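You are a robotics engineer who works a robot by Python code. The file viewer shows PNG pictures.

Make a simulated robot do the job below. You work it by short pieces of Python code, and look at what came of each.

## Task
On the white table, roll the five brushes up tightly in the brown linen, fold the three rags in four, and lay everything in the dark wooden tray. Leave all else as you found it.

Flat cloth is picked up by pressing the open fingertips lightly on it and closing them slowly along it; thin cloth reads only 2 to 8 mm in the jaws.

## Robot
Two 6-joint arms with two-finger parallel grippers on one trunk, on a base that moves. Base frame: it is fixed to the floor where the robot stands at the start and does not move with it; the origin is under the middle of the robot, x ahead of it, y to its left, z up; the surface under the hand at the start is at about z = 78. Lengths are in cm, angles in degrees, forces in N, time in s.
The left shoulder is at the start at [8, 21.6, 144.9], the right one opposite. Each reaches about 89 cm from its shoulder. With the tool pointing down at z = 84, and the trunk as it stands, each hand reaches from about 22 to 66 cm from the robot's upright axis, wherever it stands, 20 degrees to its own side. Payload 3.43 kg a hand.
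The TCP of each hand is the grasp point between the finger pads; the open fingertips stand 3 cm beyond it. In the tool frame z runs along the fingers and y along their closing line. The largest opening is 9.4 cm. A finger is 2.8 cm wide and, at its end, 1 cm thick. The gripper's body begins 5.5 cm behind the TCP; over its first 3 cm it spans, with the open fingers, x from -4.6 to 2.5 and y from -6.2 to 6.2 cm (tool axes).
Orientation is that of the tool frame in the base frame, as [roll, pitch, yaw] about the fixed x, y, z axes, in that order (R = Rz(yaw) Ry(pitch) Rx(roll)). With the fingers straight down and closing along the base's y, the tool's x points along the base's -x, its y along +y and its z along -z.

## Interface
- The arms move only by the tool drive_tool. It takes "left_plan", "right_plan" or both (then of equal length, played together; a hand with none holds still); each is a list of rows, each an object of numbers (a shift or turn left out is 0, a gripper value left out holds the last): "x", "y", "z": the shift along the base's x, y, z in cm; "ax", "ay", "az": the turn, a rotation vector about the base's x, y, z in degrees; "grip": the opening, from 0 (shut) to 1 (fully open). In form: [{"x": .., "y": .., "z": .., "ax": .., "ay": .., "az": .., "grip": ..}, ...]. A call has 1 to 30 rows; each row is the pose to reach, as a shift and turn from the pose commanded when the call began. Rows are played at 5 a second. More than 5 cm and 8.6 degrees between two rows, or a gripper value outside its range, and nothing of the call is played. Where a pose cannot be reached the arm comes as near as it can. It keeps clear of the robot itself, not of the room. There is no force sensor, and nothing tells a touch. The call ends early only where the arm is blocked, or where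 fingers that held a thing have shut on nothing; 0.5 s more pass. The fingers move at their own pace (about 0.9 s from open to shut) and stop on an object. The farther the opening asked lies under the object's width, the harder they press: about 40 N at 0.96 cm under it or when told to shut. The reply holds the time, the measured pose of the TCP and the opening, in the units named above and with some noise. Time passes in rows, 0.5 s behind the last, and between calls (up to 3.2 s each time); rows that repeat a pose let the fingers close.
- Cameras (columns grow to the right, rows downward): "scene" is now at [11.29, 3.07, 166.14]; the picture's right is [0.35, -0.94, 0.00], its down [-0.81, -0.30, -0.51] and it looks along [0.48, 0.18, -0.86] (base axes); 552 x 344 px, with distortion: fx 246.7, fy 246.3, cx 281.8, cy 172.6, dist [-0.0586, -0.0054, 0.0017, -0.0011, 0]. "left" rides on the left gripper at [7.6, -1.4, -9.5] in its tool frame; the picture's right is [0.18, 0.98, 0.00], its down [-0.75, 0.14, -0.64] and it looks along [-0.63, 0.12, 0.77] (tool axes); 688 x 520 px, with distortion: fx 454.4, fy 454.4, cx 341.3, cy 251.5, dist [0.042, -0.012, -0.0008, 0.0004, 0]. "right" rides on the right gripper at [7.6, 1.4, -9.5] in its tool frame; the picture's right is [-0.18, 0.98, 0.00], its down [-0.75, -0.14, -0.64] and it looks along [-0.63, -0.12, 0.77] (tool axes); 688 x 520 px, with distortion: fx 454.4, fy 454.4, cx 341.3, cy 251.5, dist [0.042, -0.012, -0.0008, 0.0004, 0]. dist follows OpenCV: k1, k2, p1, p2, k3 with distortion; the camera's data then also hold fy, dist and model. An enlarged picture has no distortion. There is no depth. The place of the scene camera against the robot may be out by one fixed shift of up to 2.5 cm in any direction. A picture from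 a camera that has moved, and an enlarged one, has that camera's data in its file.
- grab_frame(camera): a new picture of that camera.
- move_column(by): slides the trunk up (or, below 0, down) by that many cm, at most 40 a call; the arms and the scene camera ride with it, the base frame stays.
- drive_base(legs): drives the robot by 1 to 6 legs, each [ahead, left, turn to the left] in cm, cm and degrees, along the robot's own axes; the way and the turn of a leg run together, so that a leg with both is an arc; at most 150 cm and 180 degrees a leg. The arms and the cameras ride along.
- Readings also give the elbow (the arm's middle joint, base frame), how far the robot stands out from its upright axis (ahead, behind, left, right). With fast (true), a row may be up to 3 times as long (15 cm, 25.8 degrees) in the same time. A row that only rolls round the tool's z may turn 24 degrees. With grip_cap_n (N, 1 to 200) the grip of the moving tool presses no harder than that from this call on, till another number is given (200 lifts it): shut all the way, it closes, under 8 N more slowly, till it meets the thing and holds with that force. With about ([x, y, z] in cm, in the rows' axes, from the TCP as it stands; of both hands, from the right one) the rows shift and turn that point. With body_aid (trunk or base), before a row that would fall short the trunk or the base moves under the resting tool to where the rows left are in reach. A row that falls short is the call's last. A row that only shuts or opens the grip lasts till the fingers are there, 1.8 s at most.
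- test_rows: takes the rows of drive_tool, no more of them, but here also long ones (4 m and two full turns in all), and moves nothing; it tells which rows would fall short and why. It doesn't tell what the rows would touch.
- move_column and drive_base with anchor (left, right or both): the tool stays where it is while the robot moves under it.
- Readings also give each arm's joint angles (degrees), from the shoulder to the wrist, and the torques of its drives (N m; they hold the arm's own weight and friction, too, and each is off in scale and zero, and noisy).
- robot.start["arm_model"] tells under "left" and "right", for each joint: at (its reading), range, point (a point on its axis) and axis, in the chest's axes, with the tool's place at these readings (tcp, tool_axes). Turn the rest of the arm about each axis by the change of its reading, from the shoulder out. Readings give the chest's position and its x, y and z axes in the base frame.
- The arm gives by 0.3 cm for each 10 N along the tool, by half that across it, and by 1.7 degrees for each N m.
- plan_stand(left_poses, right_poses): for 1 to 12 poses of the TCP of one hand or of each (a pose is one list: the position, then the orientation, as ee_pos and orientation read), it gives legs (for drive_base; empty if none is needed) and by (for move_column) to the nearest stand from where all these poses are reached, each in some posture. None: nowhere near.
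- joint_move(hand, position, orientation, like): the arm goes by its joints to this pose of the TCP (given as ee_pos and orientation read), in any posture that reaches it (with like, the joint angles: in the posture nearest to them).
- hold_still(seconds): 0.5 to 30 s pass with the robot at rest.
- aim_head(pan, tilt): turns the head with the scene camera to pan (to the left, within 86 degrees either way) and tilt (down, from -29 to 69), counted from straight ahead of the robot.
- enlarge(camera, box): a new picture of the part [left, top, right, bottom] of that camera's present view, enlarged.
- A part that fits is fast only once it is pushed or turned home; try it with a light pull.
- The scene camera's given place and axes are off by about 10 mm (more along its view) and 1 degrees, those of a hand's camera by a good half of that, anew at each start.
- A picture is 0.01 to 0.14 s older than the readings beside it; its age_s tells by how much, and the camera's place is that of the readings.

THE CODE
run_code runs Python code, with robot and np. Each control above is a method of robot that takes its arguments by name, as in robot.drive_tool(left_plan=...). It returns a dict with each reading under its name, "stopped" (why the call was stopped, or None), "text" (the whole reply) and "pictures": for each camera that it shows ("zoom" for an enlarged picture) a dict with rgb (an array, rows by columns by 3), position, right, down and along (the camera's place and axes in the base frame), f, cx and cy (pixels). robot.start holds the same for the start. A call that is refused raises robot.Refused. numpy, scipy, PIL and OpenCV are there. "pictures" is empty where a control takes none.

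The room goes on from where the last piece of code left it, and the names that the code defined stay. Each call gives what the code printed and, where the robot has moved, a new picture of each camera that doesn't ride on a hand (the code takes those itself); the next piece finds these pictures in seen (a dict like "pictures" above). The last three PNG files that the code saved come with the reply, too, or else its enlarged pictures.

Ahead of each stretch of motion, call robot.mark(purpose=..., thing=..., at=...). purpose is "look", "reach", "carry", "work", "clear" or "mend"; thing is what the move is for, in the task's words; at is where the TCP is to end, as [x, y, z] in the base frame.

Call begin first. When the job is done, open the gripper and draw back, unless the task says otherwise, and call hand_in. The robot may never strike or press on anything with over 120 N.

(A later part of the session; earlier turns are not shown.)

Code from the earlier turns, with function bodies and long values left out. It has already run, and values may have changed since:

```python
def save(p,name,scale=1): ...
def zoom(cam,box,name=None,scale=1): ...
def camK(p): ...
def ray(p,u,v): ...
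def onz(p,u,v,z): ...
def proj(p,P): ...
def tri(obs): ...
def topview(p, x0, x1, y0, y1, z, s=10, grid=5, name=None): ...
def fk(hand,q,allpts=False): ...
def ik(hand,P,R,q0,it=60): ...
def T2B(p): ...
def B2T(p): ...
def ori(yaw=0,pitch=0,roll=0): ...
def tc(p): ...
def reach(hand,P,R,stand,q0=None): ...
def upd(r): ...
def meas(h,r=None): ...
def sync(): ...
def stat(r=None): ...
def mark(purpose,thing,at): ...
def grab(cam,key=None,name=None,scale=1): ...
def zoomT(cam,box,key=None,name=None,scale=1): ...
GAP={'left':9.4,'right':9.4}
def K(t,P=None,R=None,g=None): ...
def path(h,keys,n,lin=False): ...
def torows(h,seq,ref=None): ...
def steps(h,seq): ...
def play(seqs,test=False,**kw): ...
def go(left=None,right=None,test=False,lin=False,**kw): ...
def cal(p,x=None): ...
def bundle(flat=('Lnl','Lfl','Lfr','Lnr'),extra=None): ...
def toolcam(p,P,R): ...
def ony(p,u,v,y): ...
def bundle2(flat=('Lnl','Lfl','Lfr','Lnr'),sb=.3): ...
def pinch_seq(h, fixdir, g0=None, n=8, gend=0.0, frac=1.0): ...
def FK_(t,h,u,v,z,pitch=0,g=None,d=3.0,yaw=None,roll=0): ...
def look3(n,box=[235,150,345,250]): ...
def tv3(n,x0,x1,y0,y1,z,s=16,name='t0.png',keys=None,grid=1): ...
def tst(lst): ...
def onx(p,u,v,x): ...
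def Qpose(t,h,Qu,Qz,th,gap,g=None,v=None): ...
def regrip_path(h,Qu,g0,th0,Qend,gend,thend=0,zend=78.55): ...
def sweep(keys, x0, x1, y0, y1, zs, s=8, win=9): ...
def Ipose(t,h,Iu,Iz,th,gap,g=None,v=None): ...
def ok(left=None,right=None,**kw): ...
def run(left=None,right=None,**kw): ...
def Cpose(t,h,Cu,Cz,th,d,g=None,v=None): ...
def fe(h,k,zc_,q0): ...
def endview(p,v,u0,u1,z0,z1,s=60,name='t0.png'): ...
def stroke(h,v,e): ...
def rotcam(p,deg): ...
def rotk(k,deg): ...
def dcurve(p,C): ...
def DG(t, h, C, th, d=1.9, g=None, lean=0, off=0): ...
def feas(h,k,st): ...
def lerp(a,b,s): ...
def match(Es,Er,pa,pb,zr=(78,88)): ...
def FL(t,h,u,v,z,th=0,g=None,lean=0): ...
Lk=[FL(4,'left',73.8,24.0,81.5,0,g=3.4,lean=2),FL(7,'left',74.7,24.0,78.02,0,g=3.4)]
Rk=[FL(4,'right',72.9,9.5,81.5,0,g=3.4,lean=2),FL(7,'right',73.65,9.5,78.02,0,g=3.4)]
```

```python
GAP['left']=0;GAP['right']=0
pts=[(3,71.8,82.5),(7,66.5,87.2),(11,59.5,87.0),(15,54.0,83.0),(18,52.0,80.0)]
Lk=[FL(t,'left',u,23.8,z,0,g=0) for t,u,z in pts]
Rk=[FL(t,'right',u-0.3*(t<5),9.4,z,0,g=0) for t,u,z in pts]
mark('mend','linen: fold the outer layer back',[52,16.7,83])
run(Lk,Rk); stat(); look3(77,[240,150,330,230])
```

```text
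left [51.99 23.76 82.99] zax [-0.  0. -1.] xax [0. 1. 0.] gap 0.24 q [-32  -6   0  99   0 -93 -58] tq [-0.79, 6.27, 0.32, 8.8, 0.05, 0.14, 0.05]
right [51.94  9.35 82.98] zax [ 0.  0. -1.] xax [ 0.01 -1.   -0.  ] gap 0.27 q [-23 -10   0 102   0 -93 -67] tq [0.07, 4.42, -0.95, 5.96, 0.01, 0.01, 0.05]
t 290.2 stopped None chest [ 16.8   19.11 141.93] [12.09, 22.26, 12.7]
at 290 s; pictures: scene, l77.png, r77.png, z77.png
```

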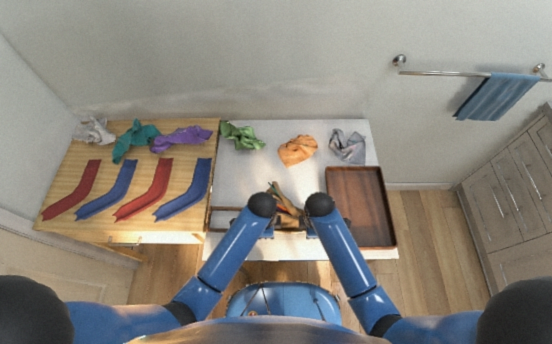

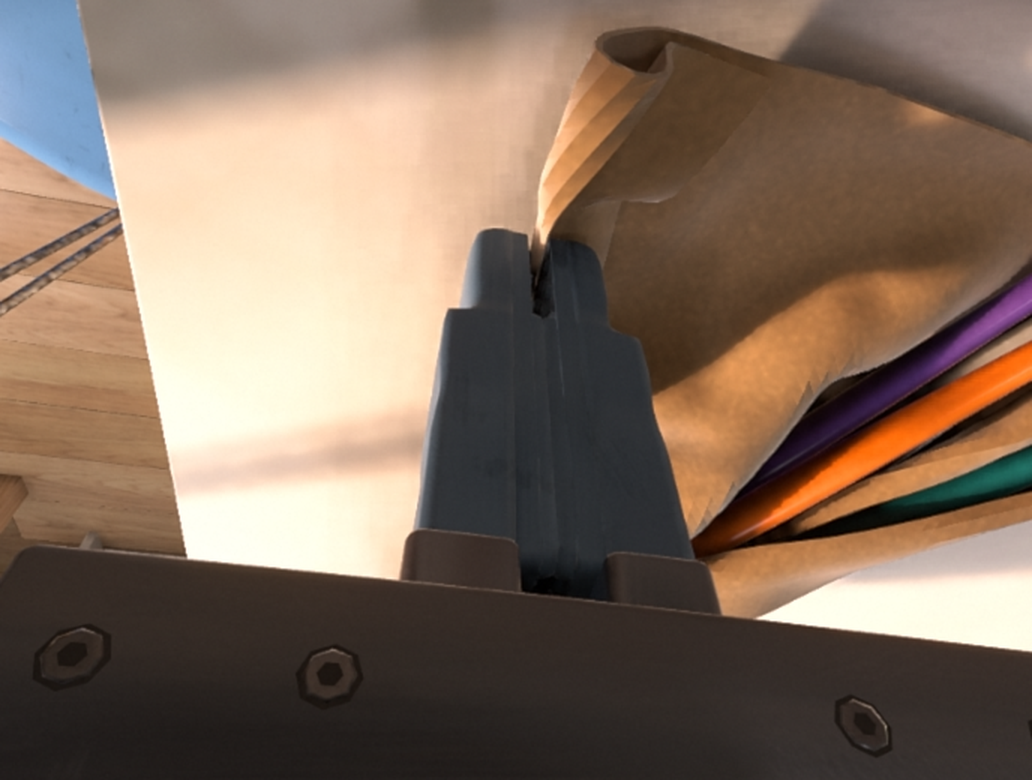

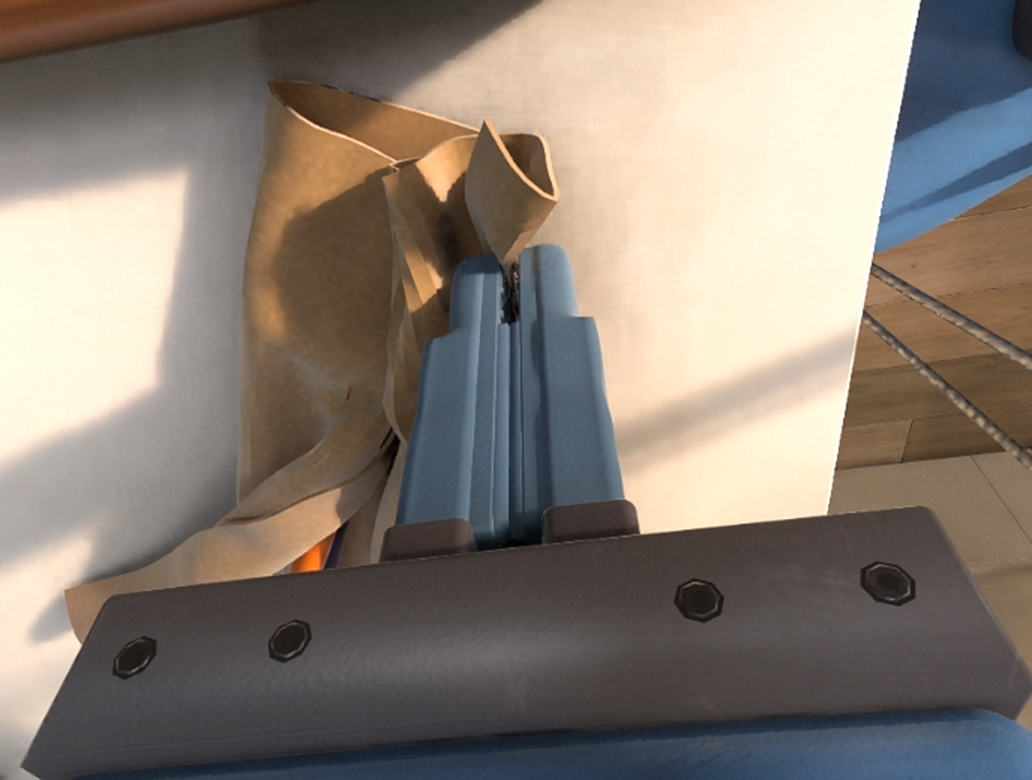

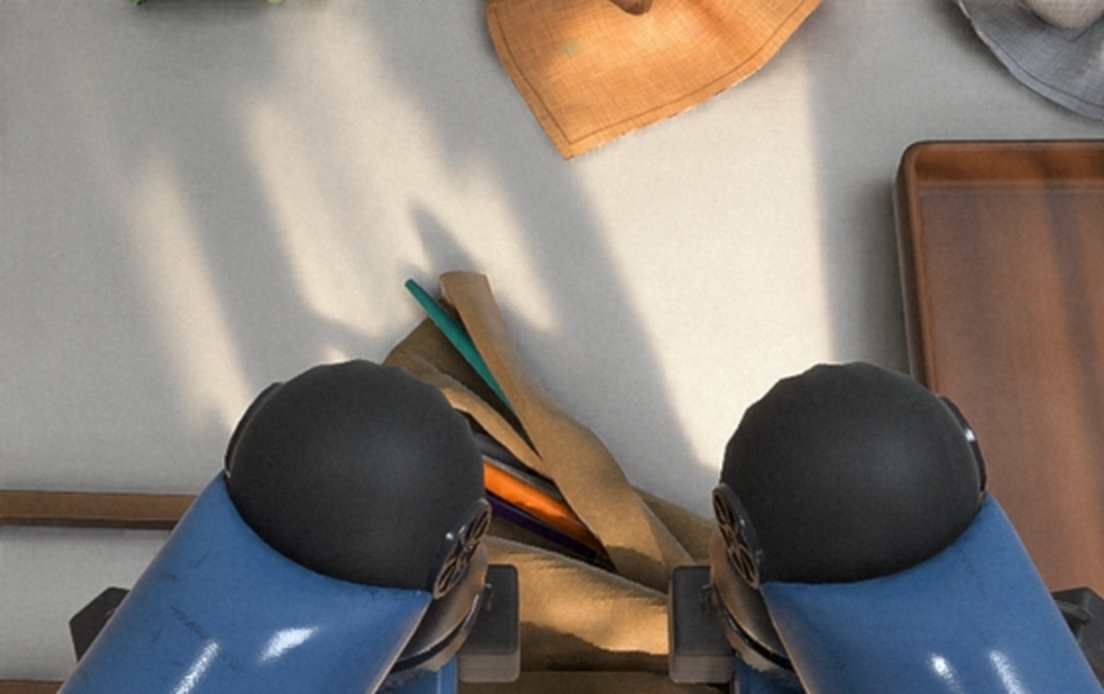

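```python
zoomT('right',[150,40,390,250],'re77','t0.png',1.6)
zoomT('right',[130,220,310,400],'rf77','t1.png',1.5)
zoomT('scene',[265,180,310,240],'se77','t2.png',2)
```

```text
at 290 s; pictures: t0.png, t1.png, t2.png
```

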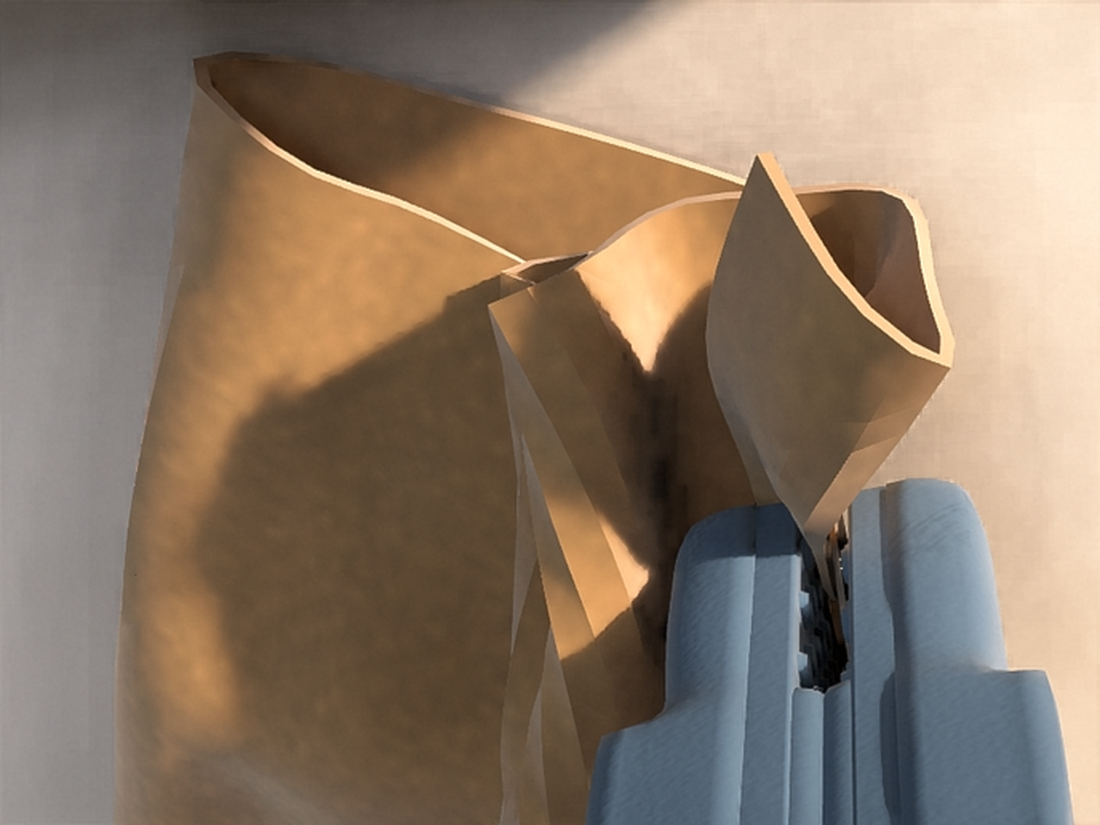

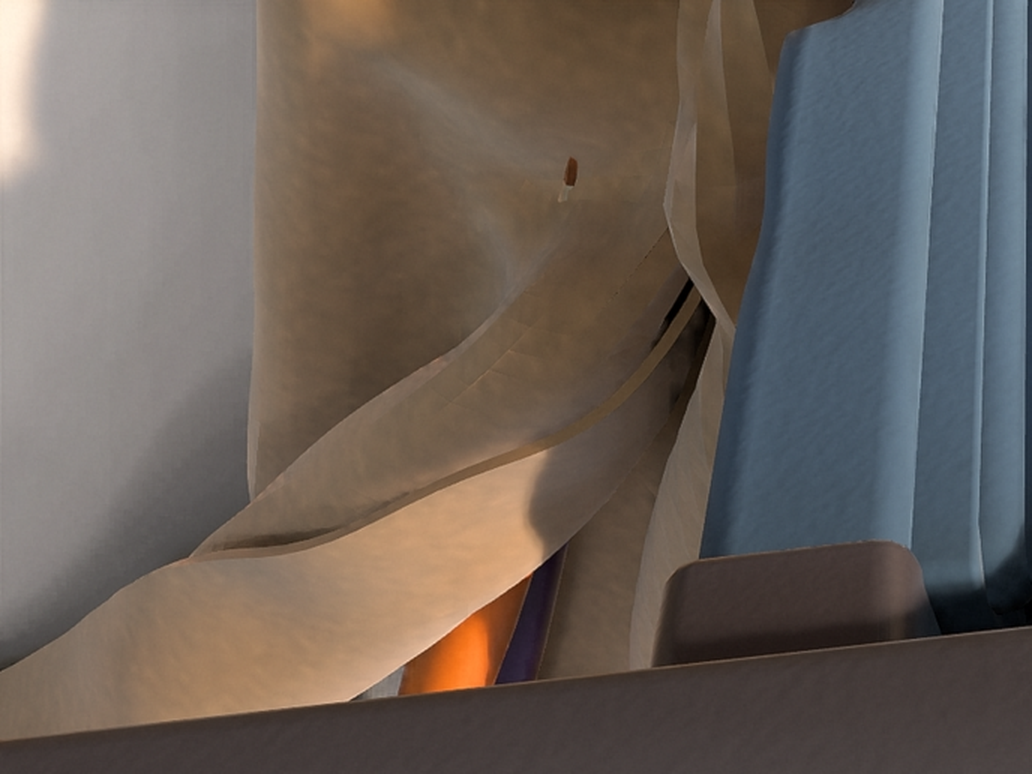

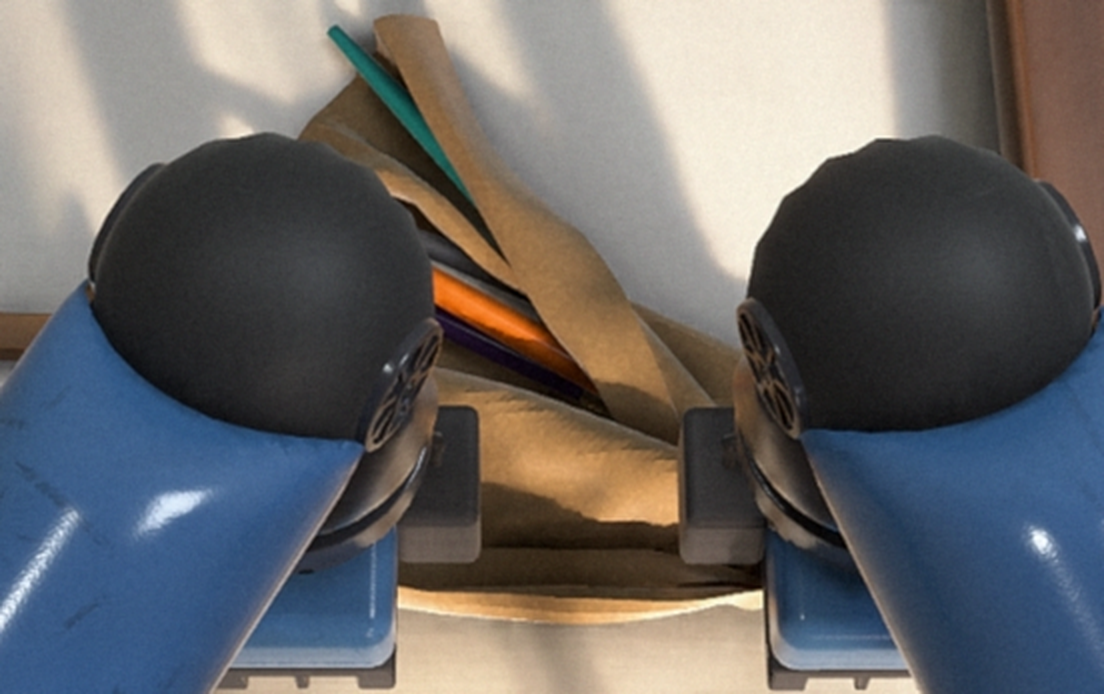

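```python
GAP['left']=0.3
Lk=[FL(2,'left',51.6,23.8,79.3,0,g=1.0),FL(4,'left',51.6,24,80.5,0,g=4.0),FL(8,'left',57,26.5,86,0,g=5.0,lean=5),FL(13,'left',68,29.5,87,0,g=5.0,lean=8)]
mark('mend','linen: free the inner flap',Lk[-1]['P'])
run(Lk,None); stat(); look3(78,[245,160,325,240])
```

```text
left [68.   29.89 90.01] zax [-0.   -0.14 -0.99] xax [ 0.    0.99 -0.14] gap 5.05 q [ -10   14    0   88    8 -100  -78] tq [-0.05, 12.01, 0.27, 8.61, 0.1, 0.18, 0.01]
right [51.94  9.35 83.  ] zax [ 0.  0. -1.] xax [ 0.01 -1.   -0.  ] gap 0.27 q [-23 -10   0 102   0 -93 -67] tq [0.37, 4.77, -0.85, 6.2, -0.02, -0.03, 0.02]
t 293.5 stopped None chest [ 16.77  19.1  141.93] [12.09, 22.26, 12.7]
at 296 s; pictures: scene, l78.png, r78.png, z78.png
```

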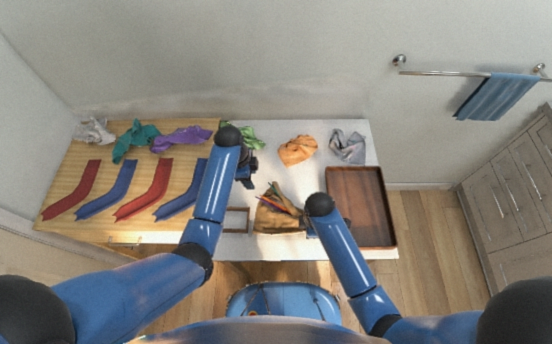

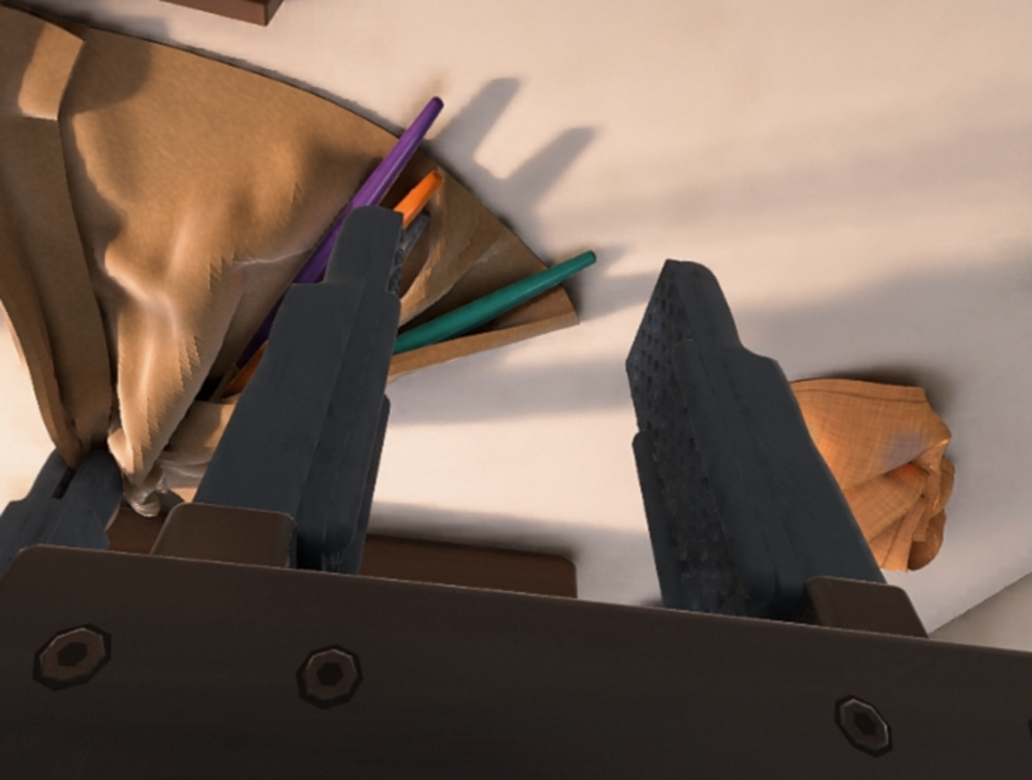

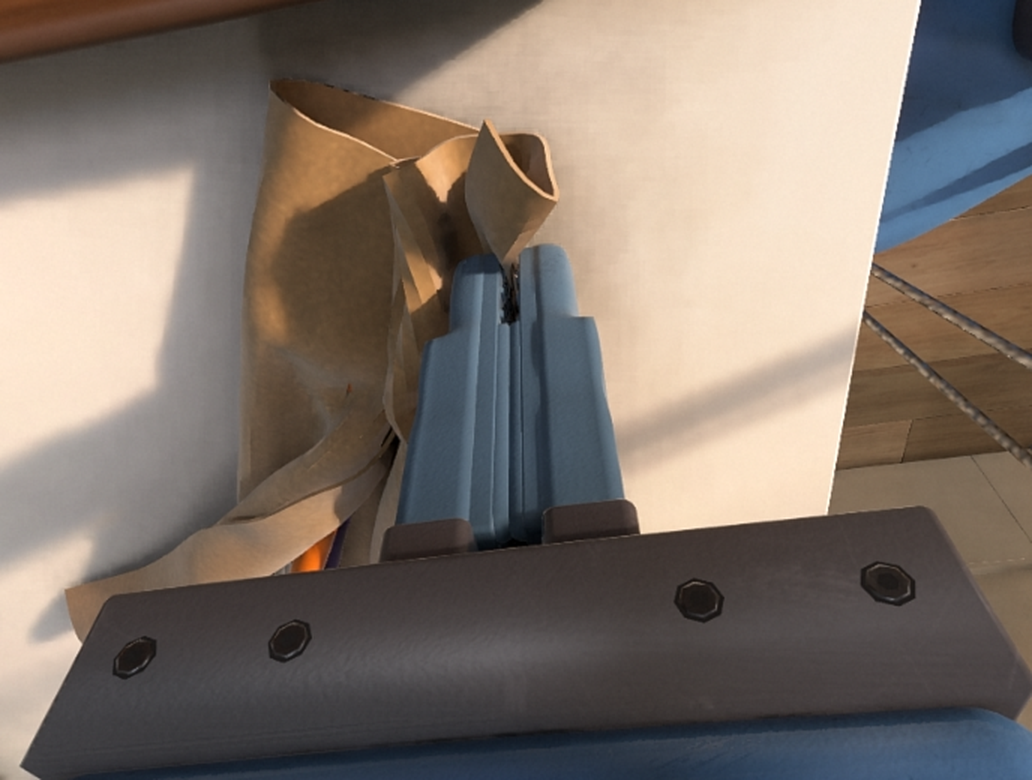

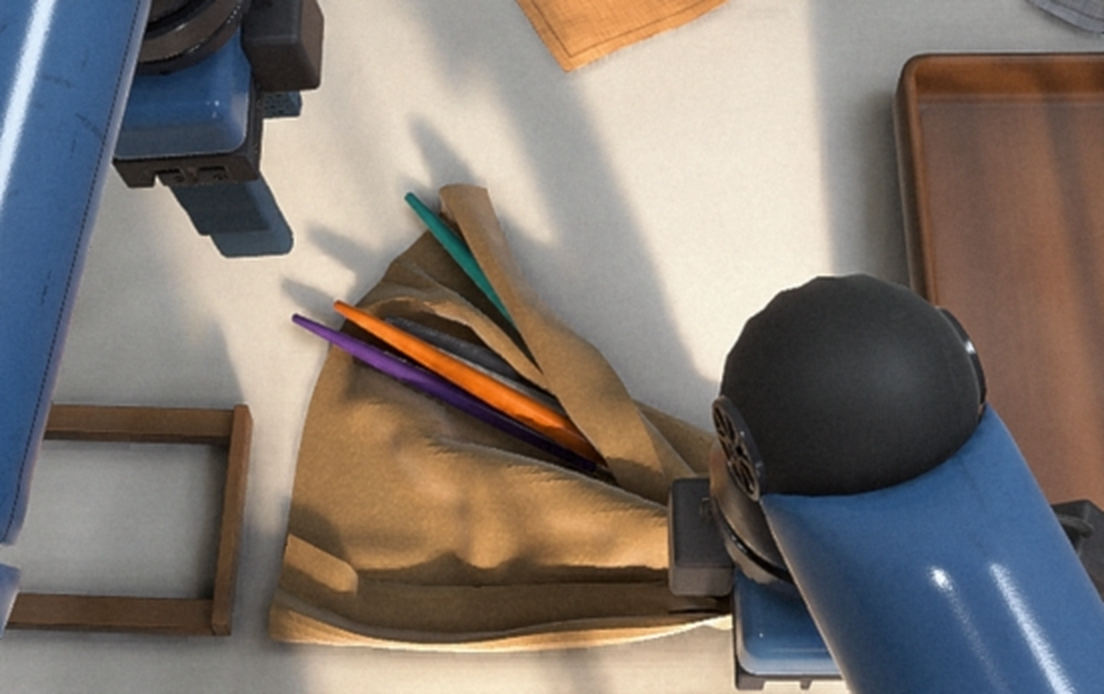

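```python
zoomT('scene',[260,172,300,212],'se78','t0.png',2.2)
zoomT('left',[250,120,430,290],'le78','t1.png',1.5)
zoomT('left',[0,0,240,360],'lf78','t2.png',1.6)
print(tri([(cal('l78'),578/1.5,322/1.5),(cal('z78'),486/2,188/2)]),tri([(cal('l78'),568/1.5,293/1.5),(cal('z78'),443/2,188/2)]),tri([(cal('l78'),592/1.5,257/1.5),(cal('z78'),408/2,198/2)]))
```

```text
(array([71.73, 20.89, 78.17]), [0.05, 0.05]) (array([71.02, 22.81, 79.03]), [0.3, 0.3]) (array([71.23, 24.29, 78.41]), [0.06, 0.06])
at 302 s; pictures: t0.png, t1.png, t2.png
```

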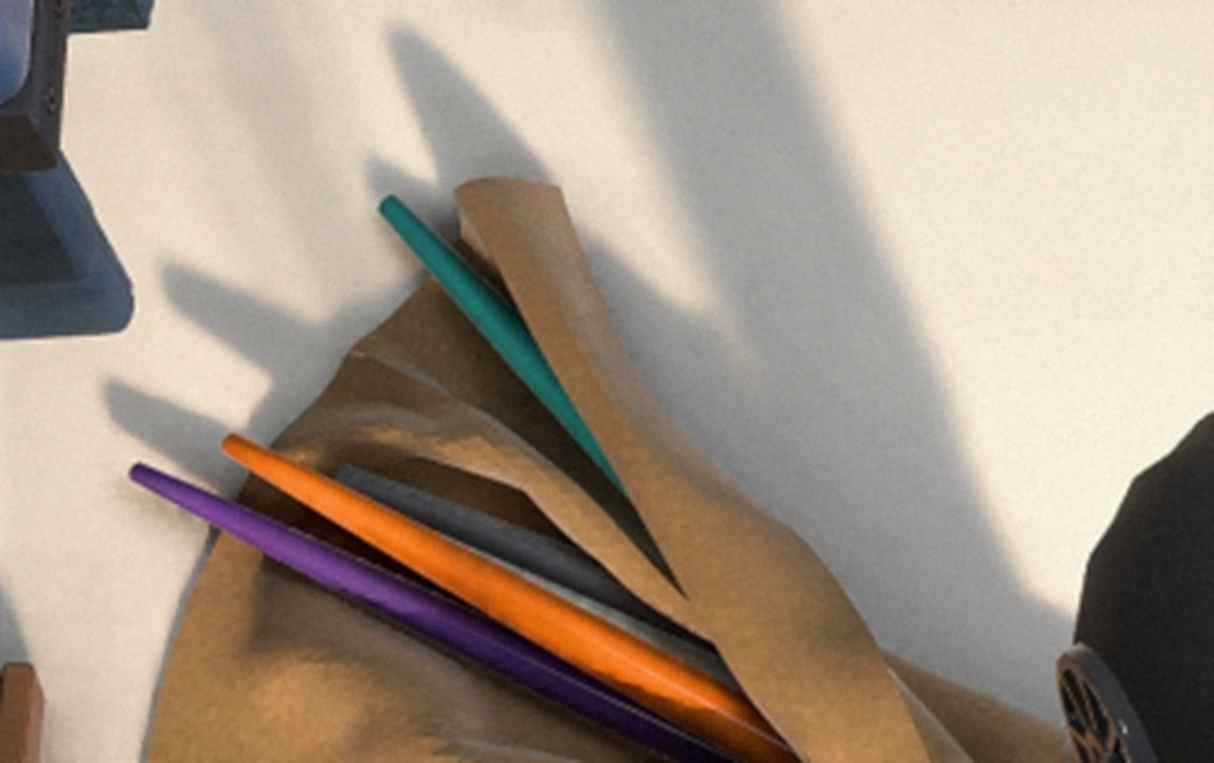

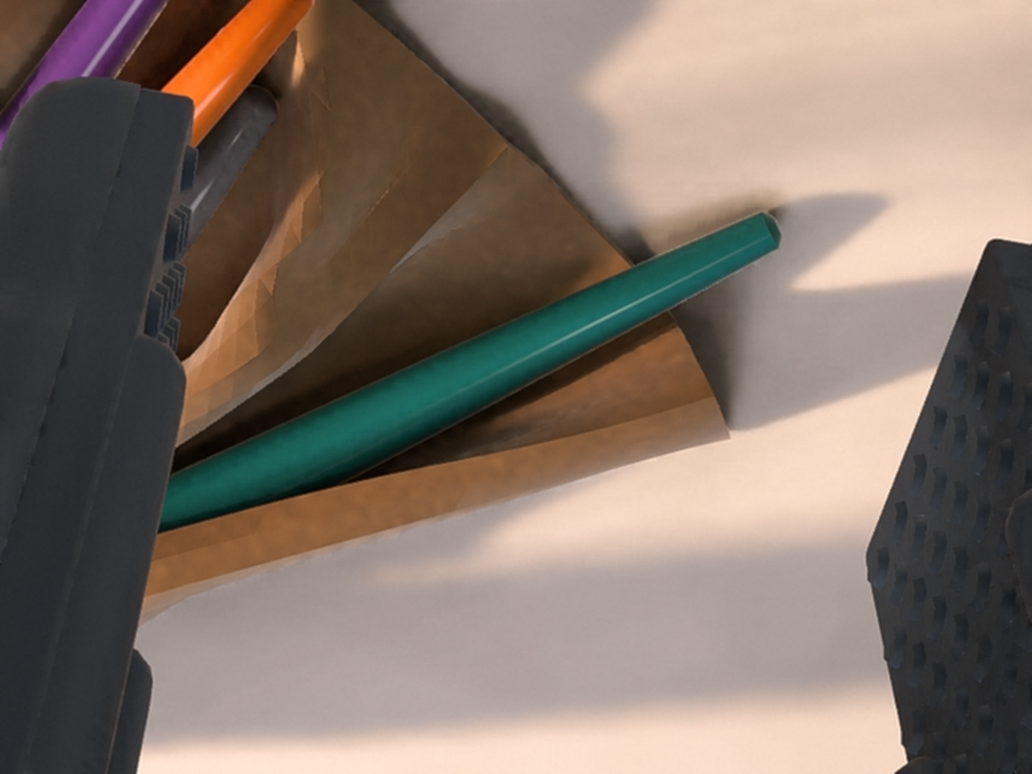

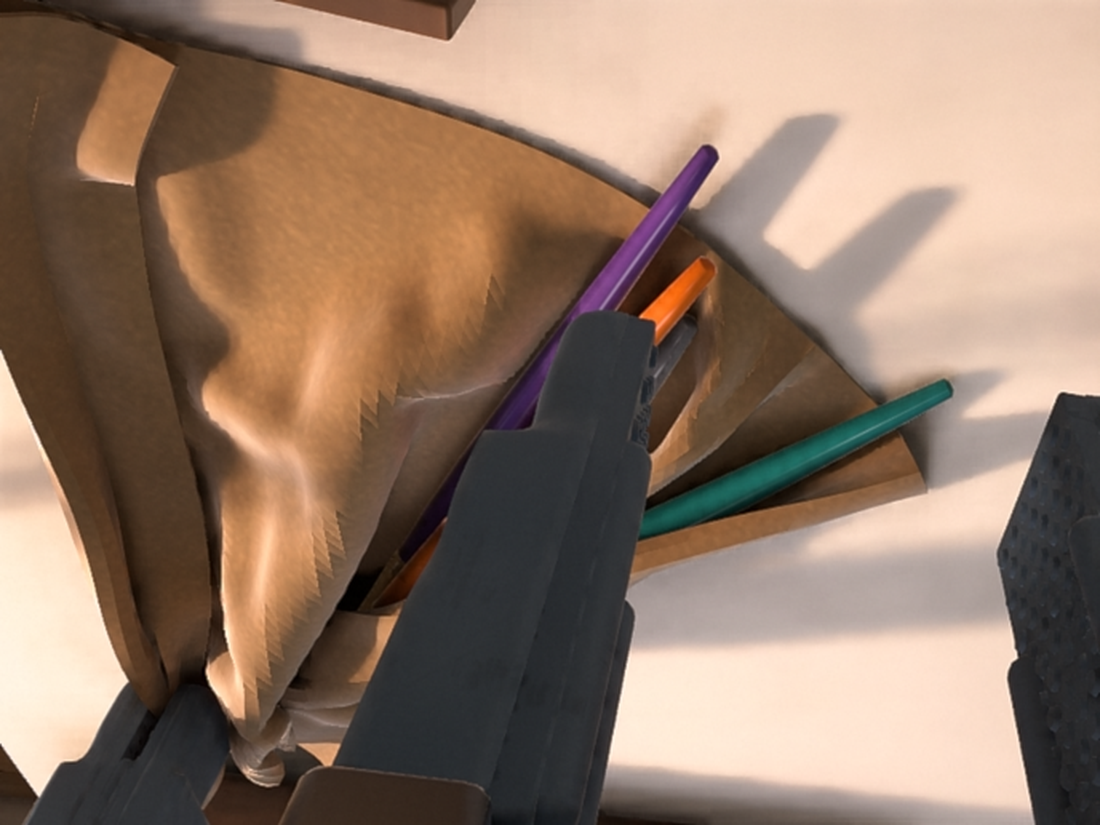

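```python
a=cal('le78'); b=cal('se78')
for pl,ps in [((712,400),(457,188)),((712,400),(480,179)),((730,437),(500,178)),((730,437),(558,186)),((670,313),(462,238)),((772,230),(388,203)),((508,147),(355,348))]:
    print(pl,ps,tri([(a,pl[0]/1.5,pl[1]/1.5),(b,ps[0]/2.2,ps[1]/2.2)]))
match(np.array([(500,262),(545,345),(590,430),(630,500)])/2.2,np.array([(712,400),(560,435),(400,476),(260,507),(160,532)])/1.5,b,a)
tv3(78,52,76,8,32,79.3,s=25,keys=['z78','l78'])
```

```text
(712, 400) (457, 188) (array([70.95, 22.83, 79.81]), [0.01, 0.01])
(712, 400) (480, 179) (array([71.18, 22.43, 79.44]), [0.12, 0.12])
(730, 437) (500, 178) (array([71.38, 22.  , 79.45]), [0.04, 0.04])
(730, 437) (558, 186) (array([71.76, 20.89, 78.26]), [0.0, 0.0])
(670, 313) (462, 238) (array([70.53, 22.8 , 78.36]), [0.02, 0.02])
(772, 230) (388, 203) (array([71.34, 24.28, 78.37]), [0.01, 0.01])
(508, 147) (355, 348) (array([68.13, 24.84, 78.43]), [0.02, 0.02])
[69.27 21.96 79.9 ] 0.2
[67.37 21.06 80.15] 0.3
[65.52 20.17 80.3 ] 0.2
[64.38 19.42 79.6 ] 27.8
at 302 s; pictures: t0.png
```

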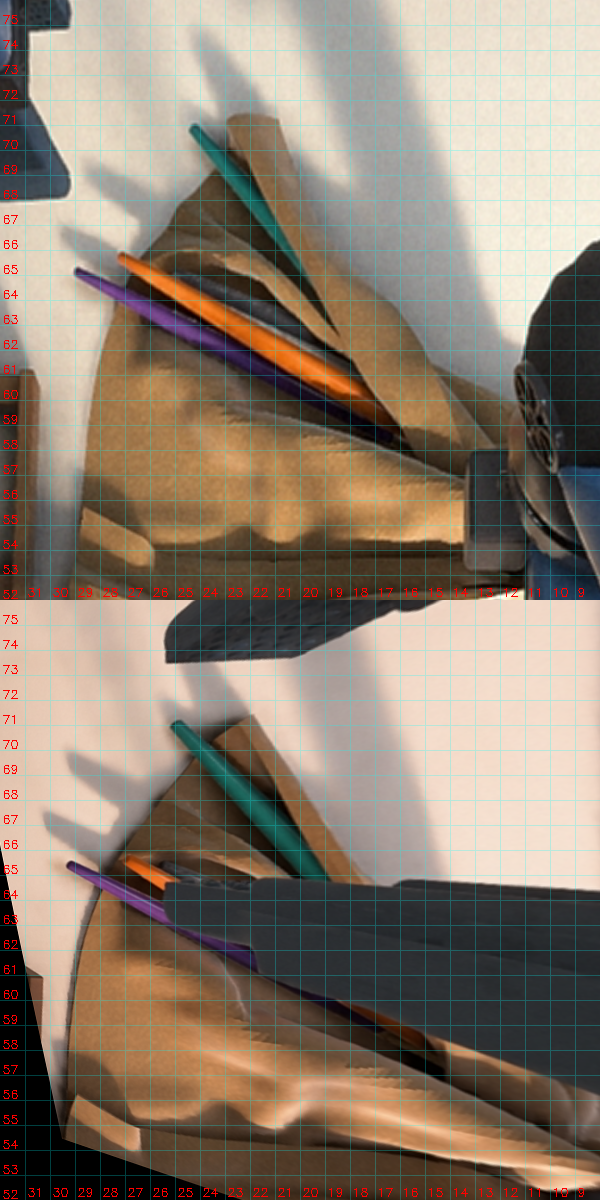

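```python
def FY(t,u,v,z,yaw,g=None,pitch=0,roll=0):
    R=ori(yaw,pitch,roll); return K(t,np.array([u,v,z])-3*R[:,2],R,g)
nn=np.array([-0.44,0.9,0])
Lk=[FY(8,69.8,21.6,82.5,-152,g=2.8),FY(11,69.85,21.12,79.05,-154,g=2.8)]
mark('mend','linen: free the inner flap',Lk[-1]['P'])
run(Lk,None)
try: play({'left':pinch_seq('left',nn,n=5)})
except Exception as e: print(e)
stat()
GAP['left']=0
run([FY(2,69.9,22.4,80.0,-154,g=0),FY(8,73.2,24.6,80.3,-150,g=0)],None); stat(); look3(79,[245,160,325,240])
```

```text
left [69.33 22.21 82.1 ] zax [-0.  0. -1.] xax [0.9  0.44 0.  ] gap 0.19 q [ -23   22    0   62    0  -84 -131] tq [-0.11, 14.05, 0.01, 8.47, -0.09, -0.07, 0.03]
right [51.97  9.36 83.  ] zax [ 0.  0. -1.] xax [ 0.01 -1.   -0.  ] gap 0.27 q [-23 -10   0 102   0 -93 -67] tq [0.39, 4.65, -0.88, 6.25, -0.02, -0.06, 0.02]
t 308.2 stopped None chest [ 16.81  19.12 141.93] [12.09, 22.26, 12.7]
left [73.22 24.62 83.33] zax [ 0. -0. -1.] xax [0.86 0.5  0.  ] gap 0.19 q [ -18   27    0   56    0  -83 -132] tq [-0.02, 15.99, 0.09, 8.07, -0.11, 0.18, 0.03]
right [51.96  9.36 83.  ] zax [ 0.  0. -1.] xax [ 0.01 -1.   -0.  ] gap 0.27 q [-23 -10   0 102   0 -93 -67] tq [0.37, 4.53, -0.85, 6.12, -0.04, -0.09, 0.03]
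t 310.1 stopped None chest [ 16.79  19.1  141.93] [12.09, 22.26, 12.7]
at 310 s; pictures: scene, l79.png, r79.png, z79.png
```

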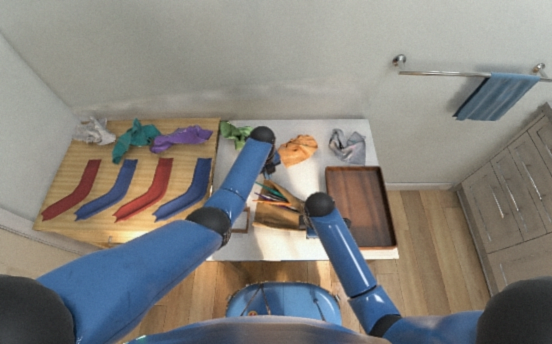

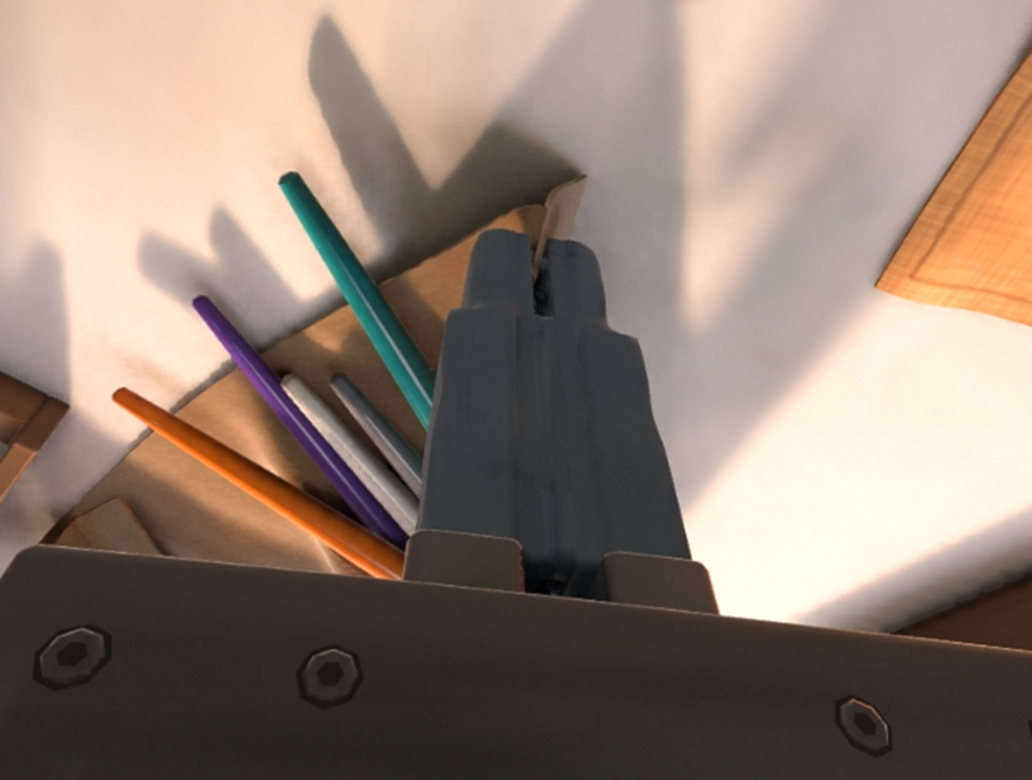

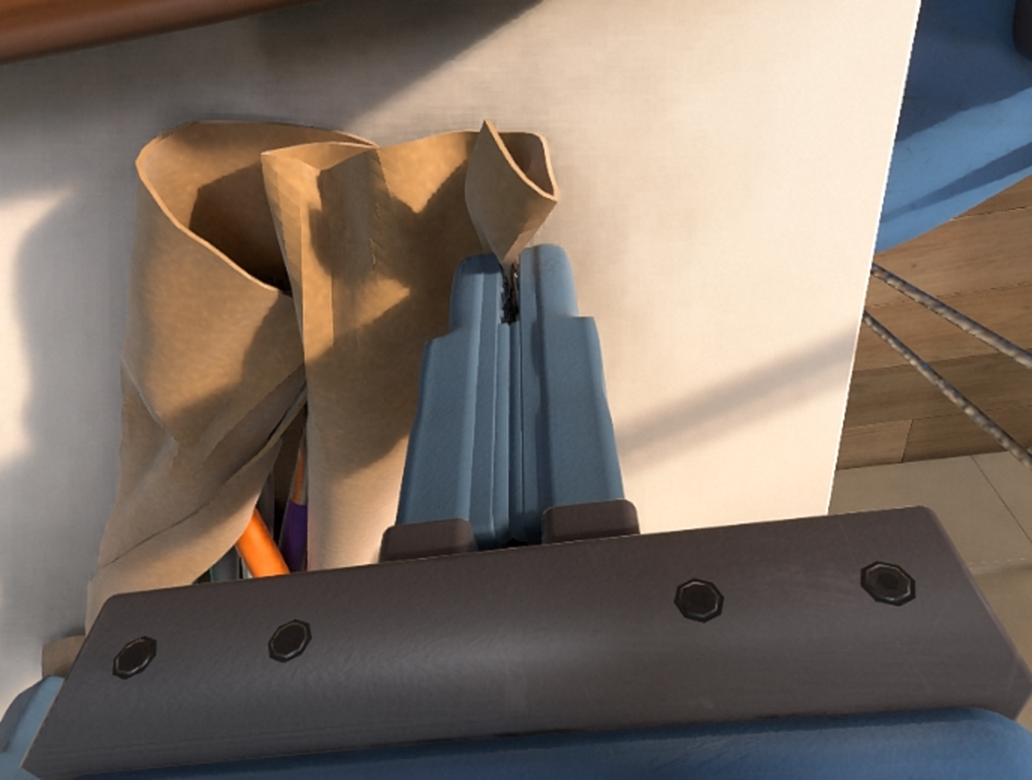

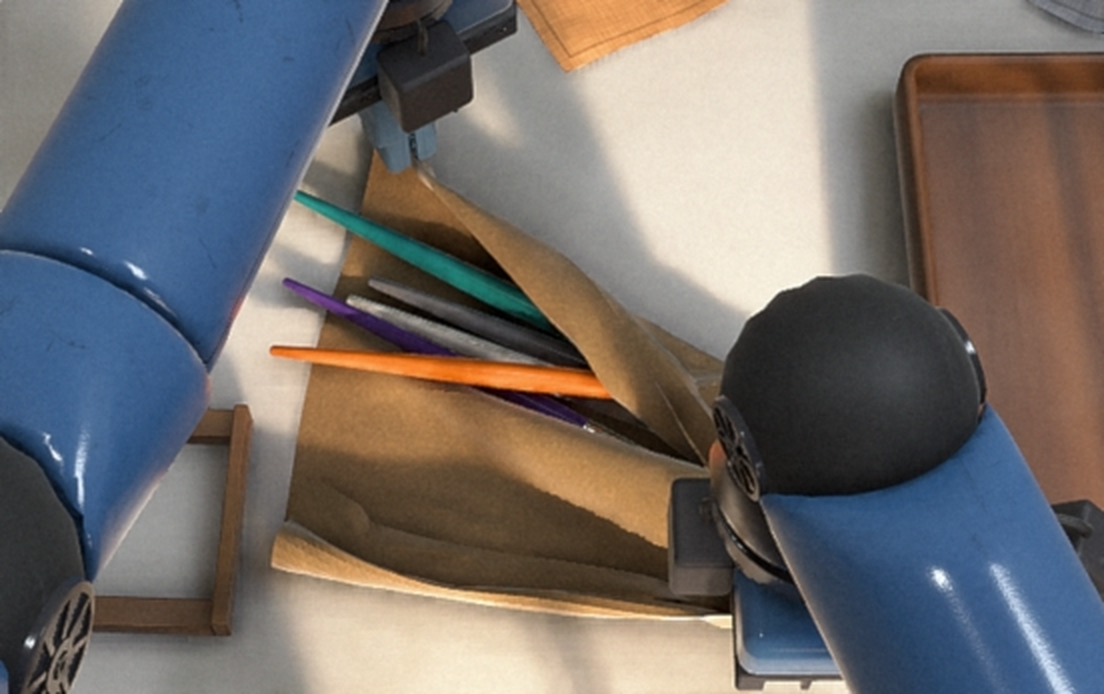

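```python
run([FY(7,77.0,25.0,80.2,-140,g=0)],None); stat(); look3(80,[245,150,325,240])
```

```text
left [76.98 24.94 83.24] zax [-0. -0. -1.] xax [ 0.77  0.64 -0.  ] gap 0.19 q [ -17   37    0   39    0  -76 -123] tq [-0.02, 17.98, 0.2, 7.88, -0.15, 0.34, 0.01]
right [51.98  9.36 82.99] zax [ 0.  0. -1.] xax [ 0. -1. -0.] gap 0.27 q [-23 -10   0 102   0 -93 -67] tq [0.44, 4.18, -0.86, 5.95, -0.05, -0.24, 0.01]
t 311.9 stopped None chest [ 16.81  19.1  141.93] [12.09, 22.26, 12.7]
at 312 s; pictures: scene, l80.png, r80.png, z80.png
```

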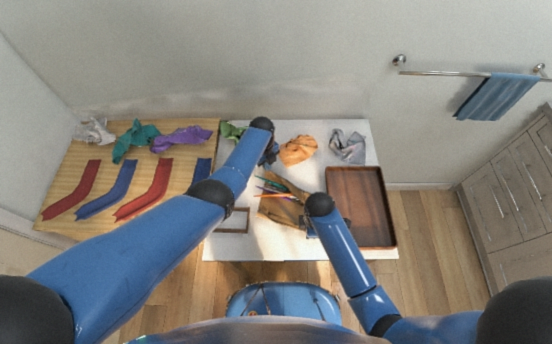

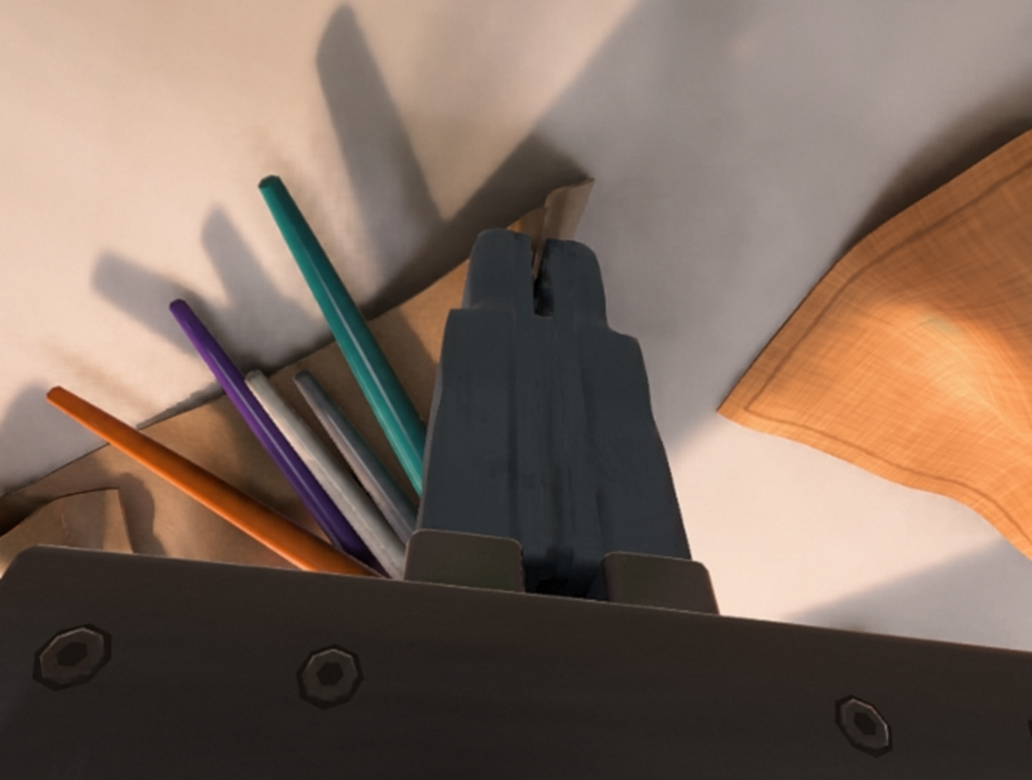

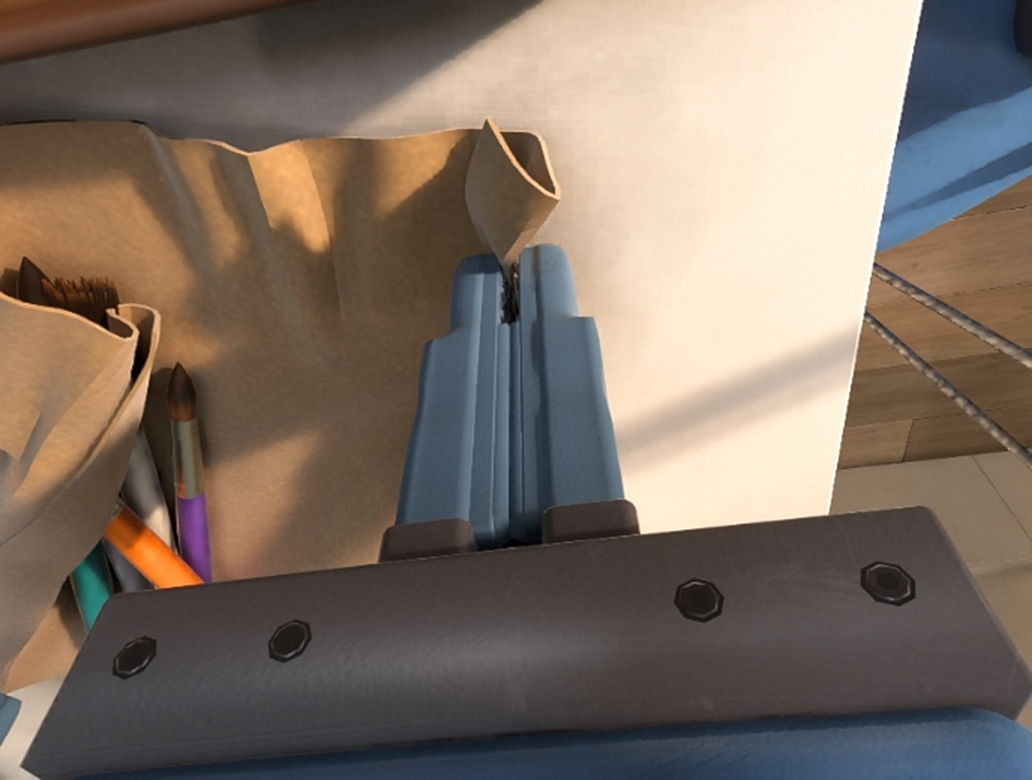

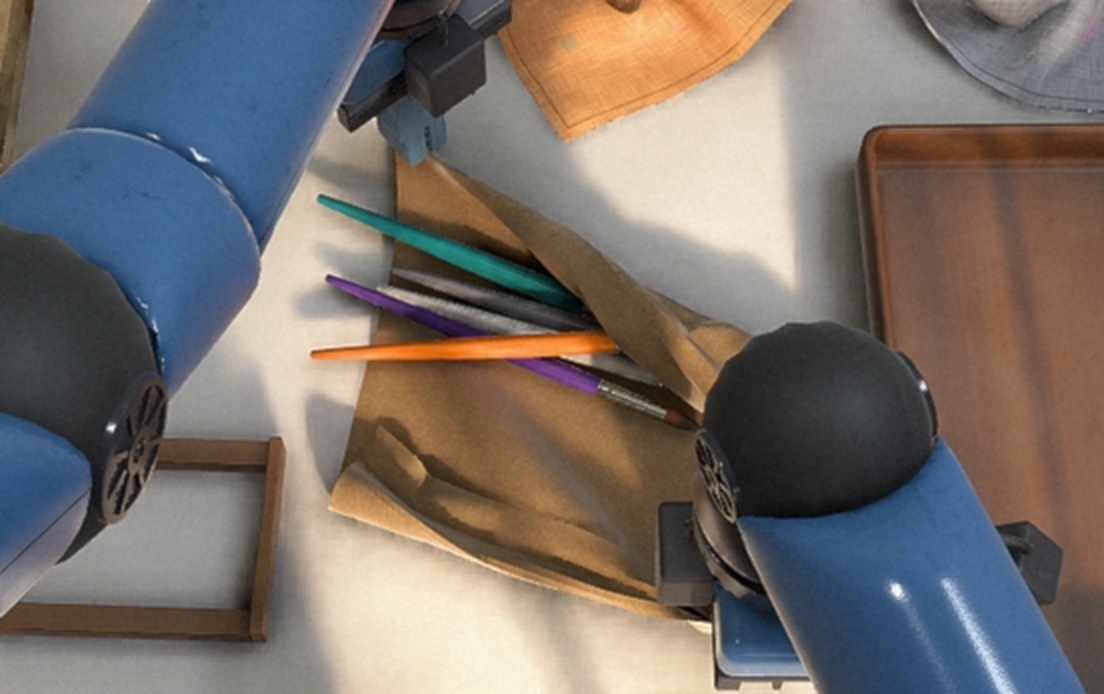

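```python
GAP['right']=0.3
Rk=[FL(2,'right',51.8,9.3,78.9,0,g=0.3),FL(4,'right',51.2,9.3,79.6,0,g=4.0),FL(7,'right',53,8.5,84.5,0,g=4.0),FL(12,'right',61.5,6.0,86.5,0,g=4.0,lean=4)]
mark('mend','linen: open the far right corner',Rk[-1]['P'])
run(None,Rk); stat(); look3(81,[255,165,325,235])
```

```text
left [76.99 24.95 83.25] zax [-0.  0. -1.] xax [0.77 0.64 0.  ] gap 0.19 q [ -17   37    0   39    0  -76 -123] tq [-0.26, 17.7, 0.11, 7.47, 0.01, 0.04, 0.03]
right [61.48  5.75 89.47] zax [-0.01  0.07 -1.  ] xax [ 0.01 -1.   -0.07] gap 4.0 q [ -10    3    0  101    4 -103  -79] tq [-0.15, 9.04, -0.82, 6.17, -0.01, 0.01, 0.09]
t 314.6 stopped None chest [ 16.81  19.09 141.93] [12.09, 22.26, 12.7]
at 315 s; pictures: scene, l81.png, r81.png, z81.png
```

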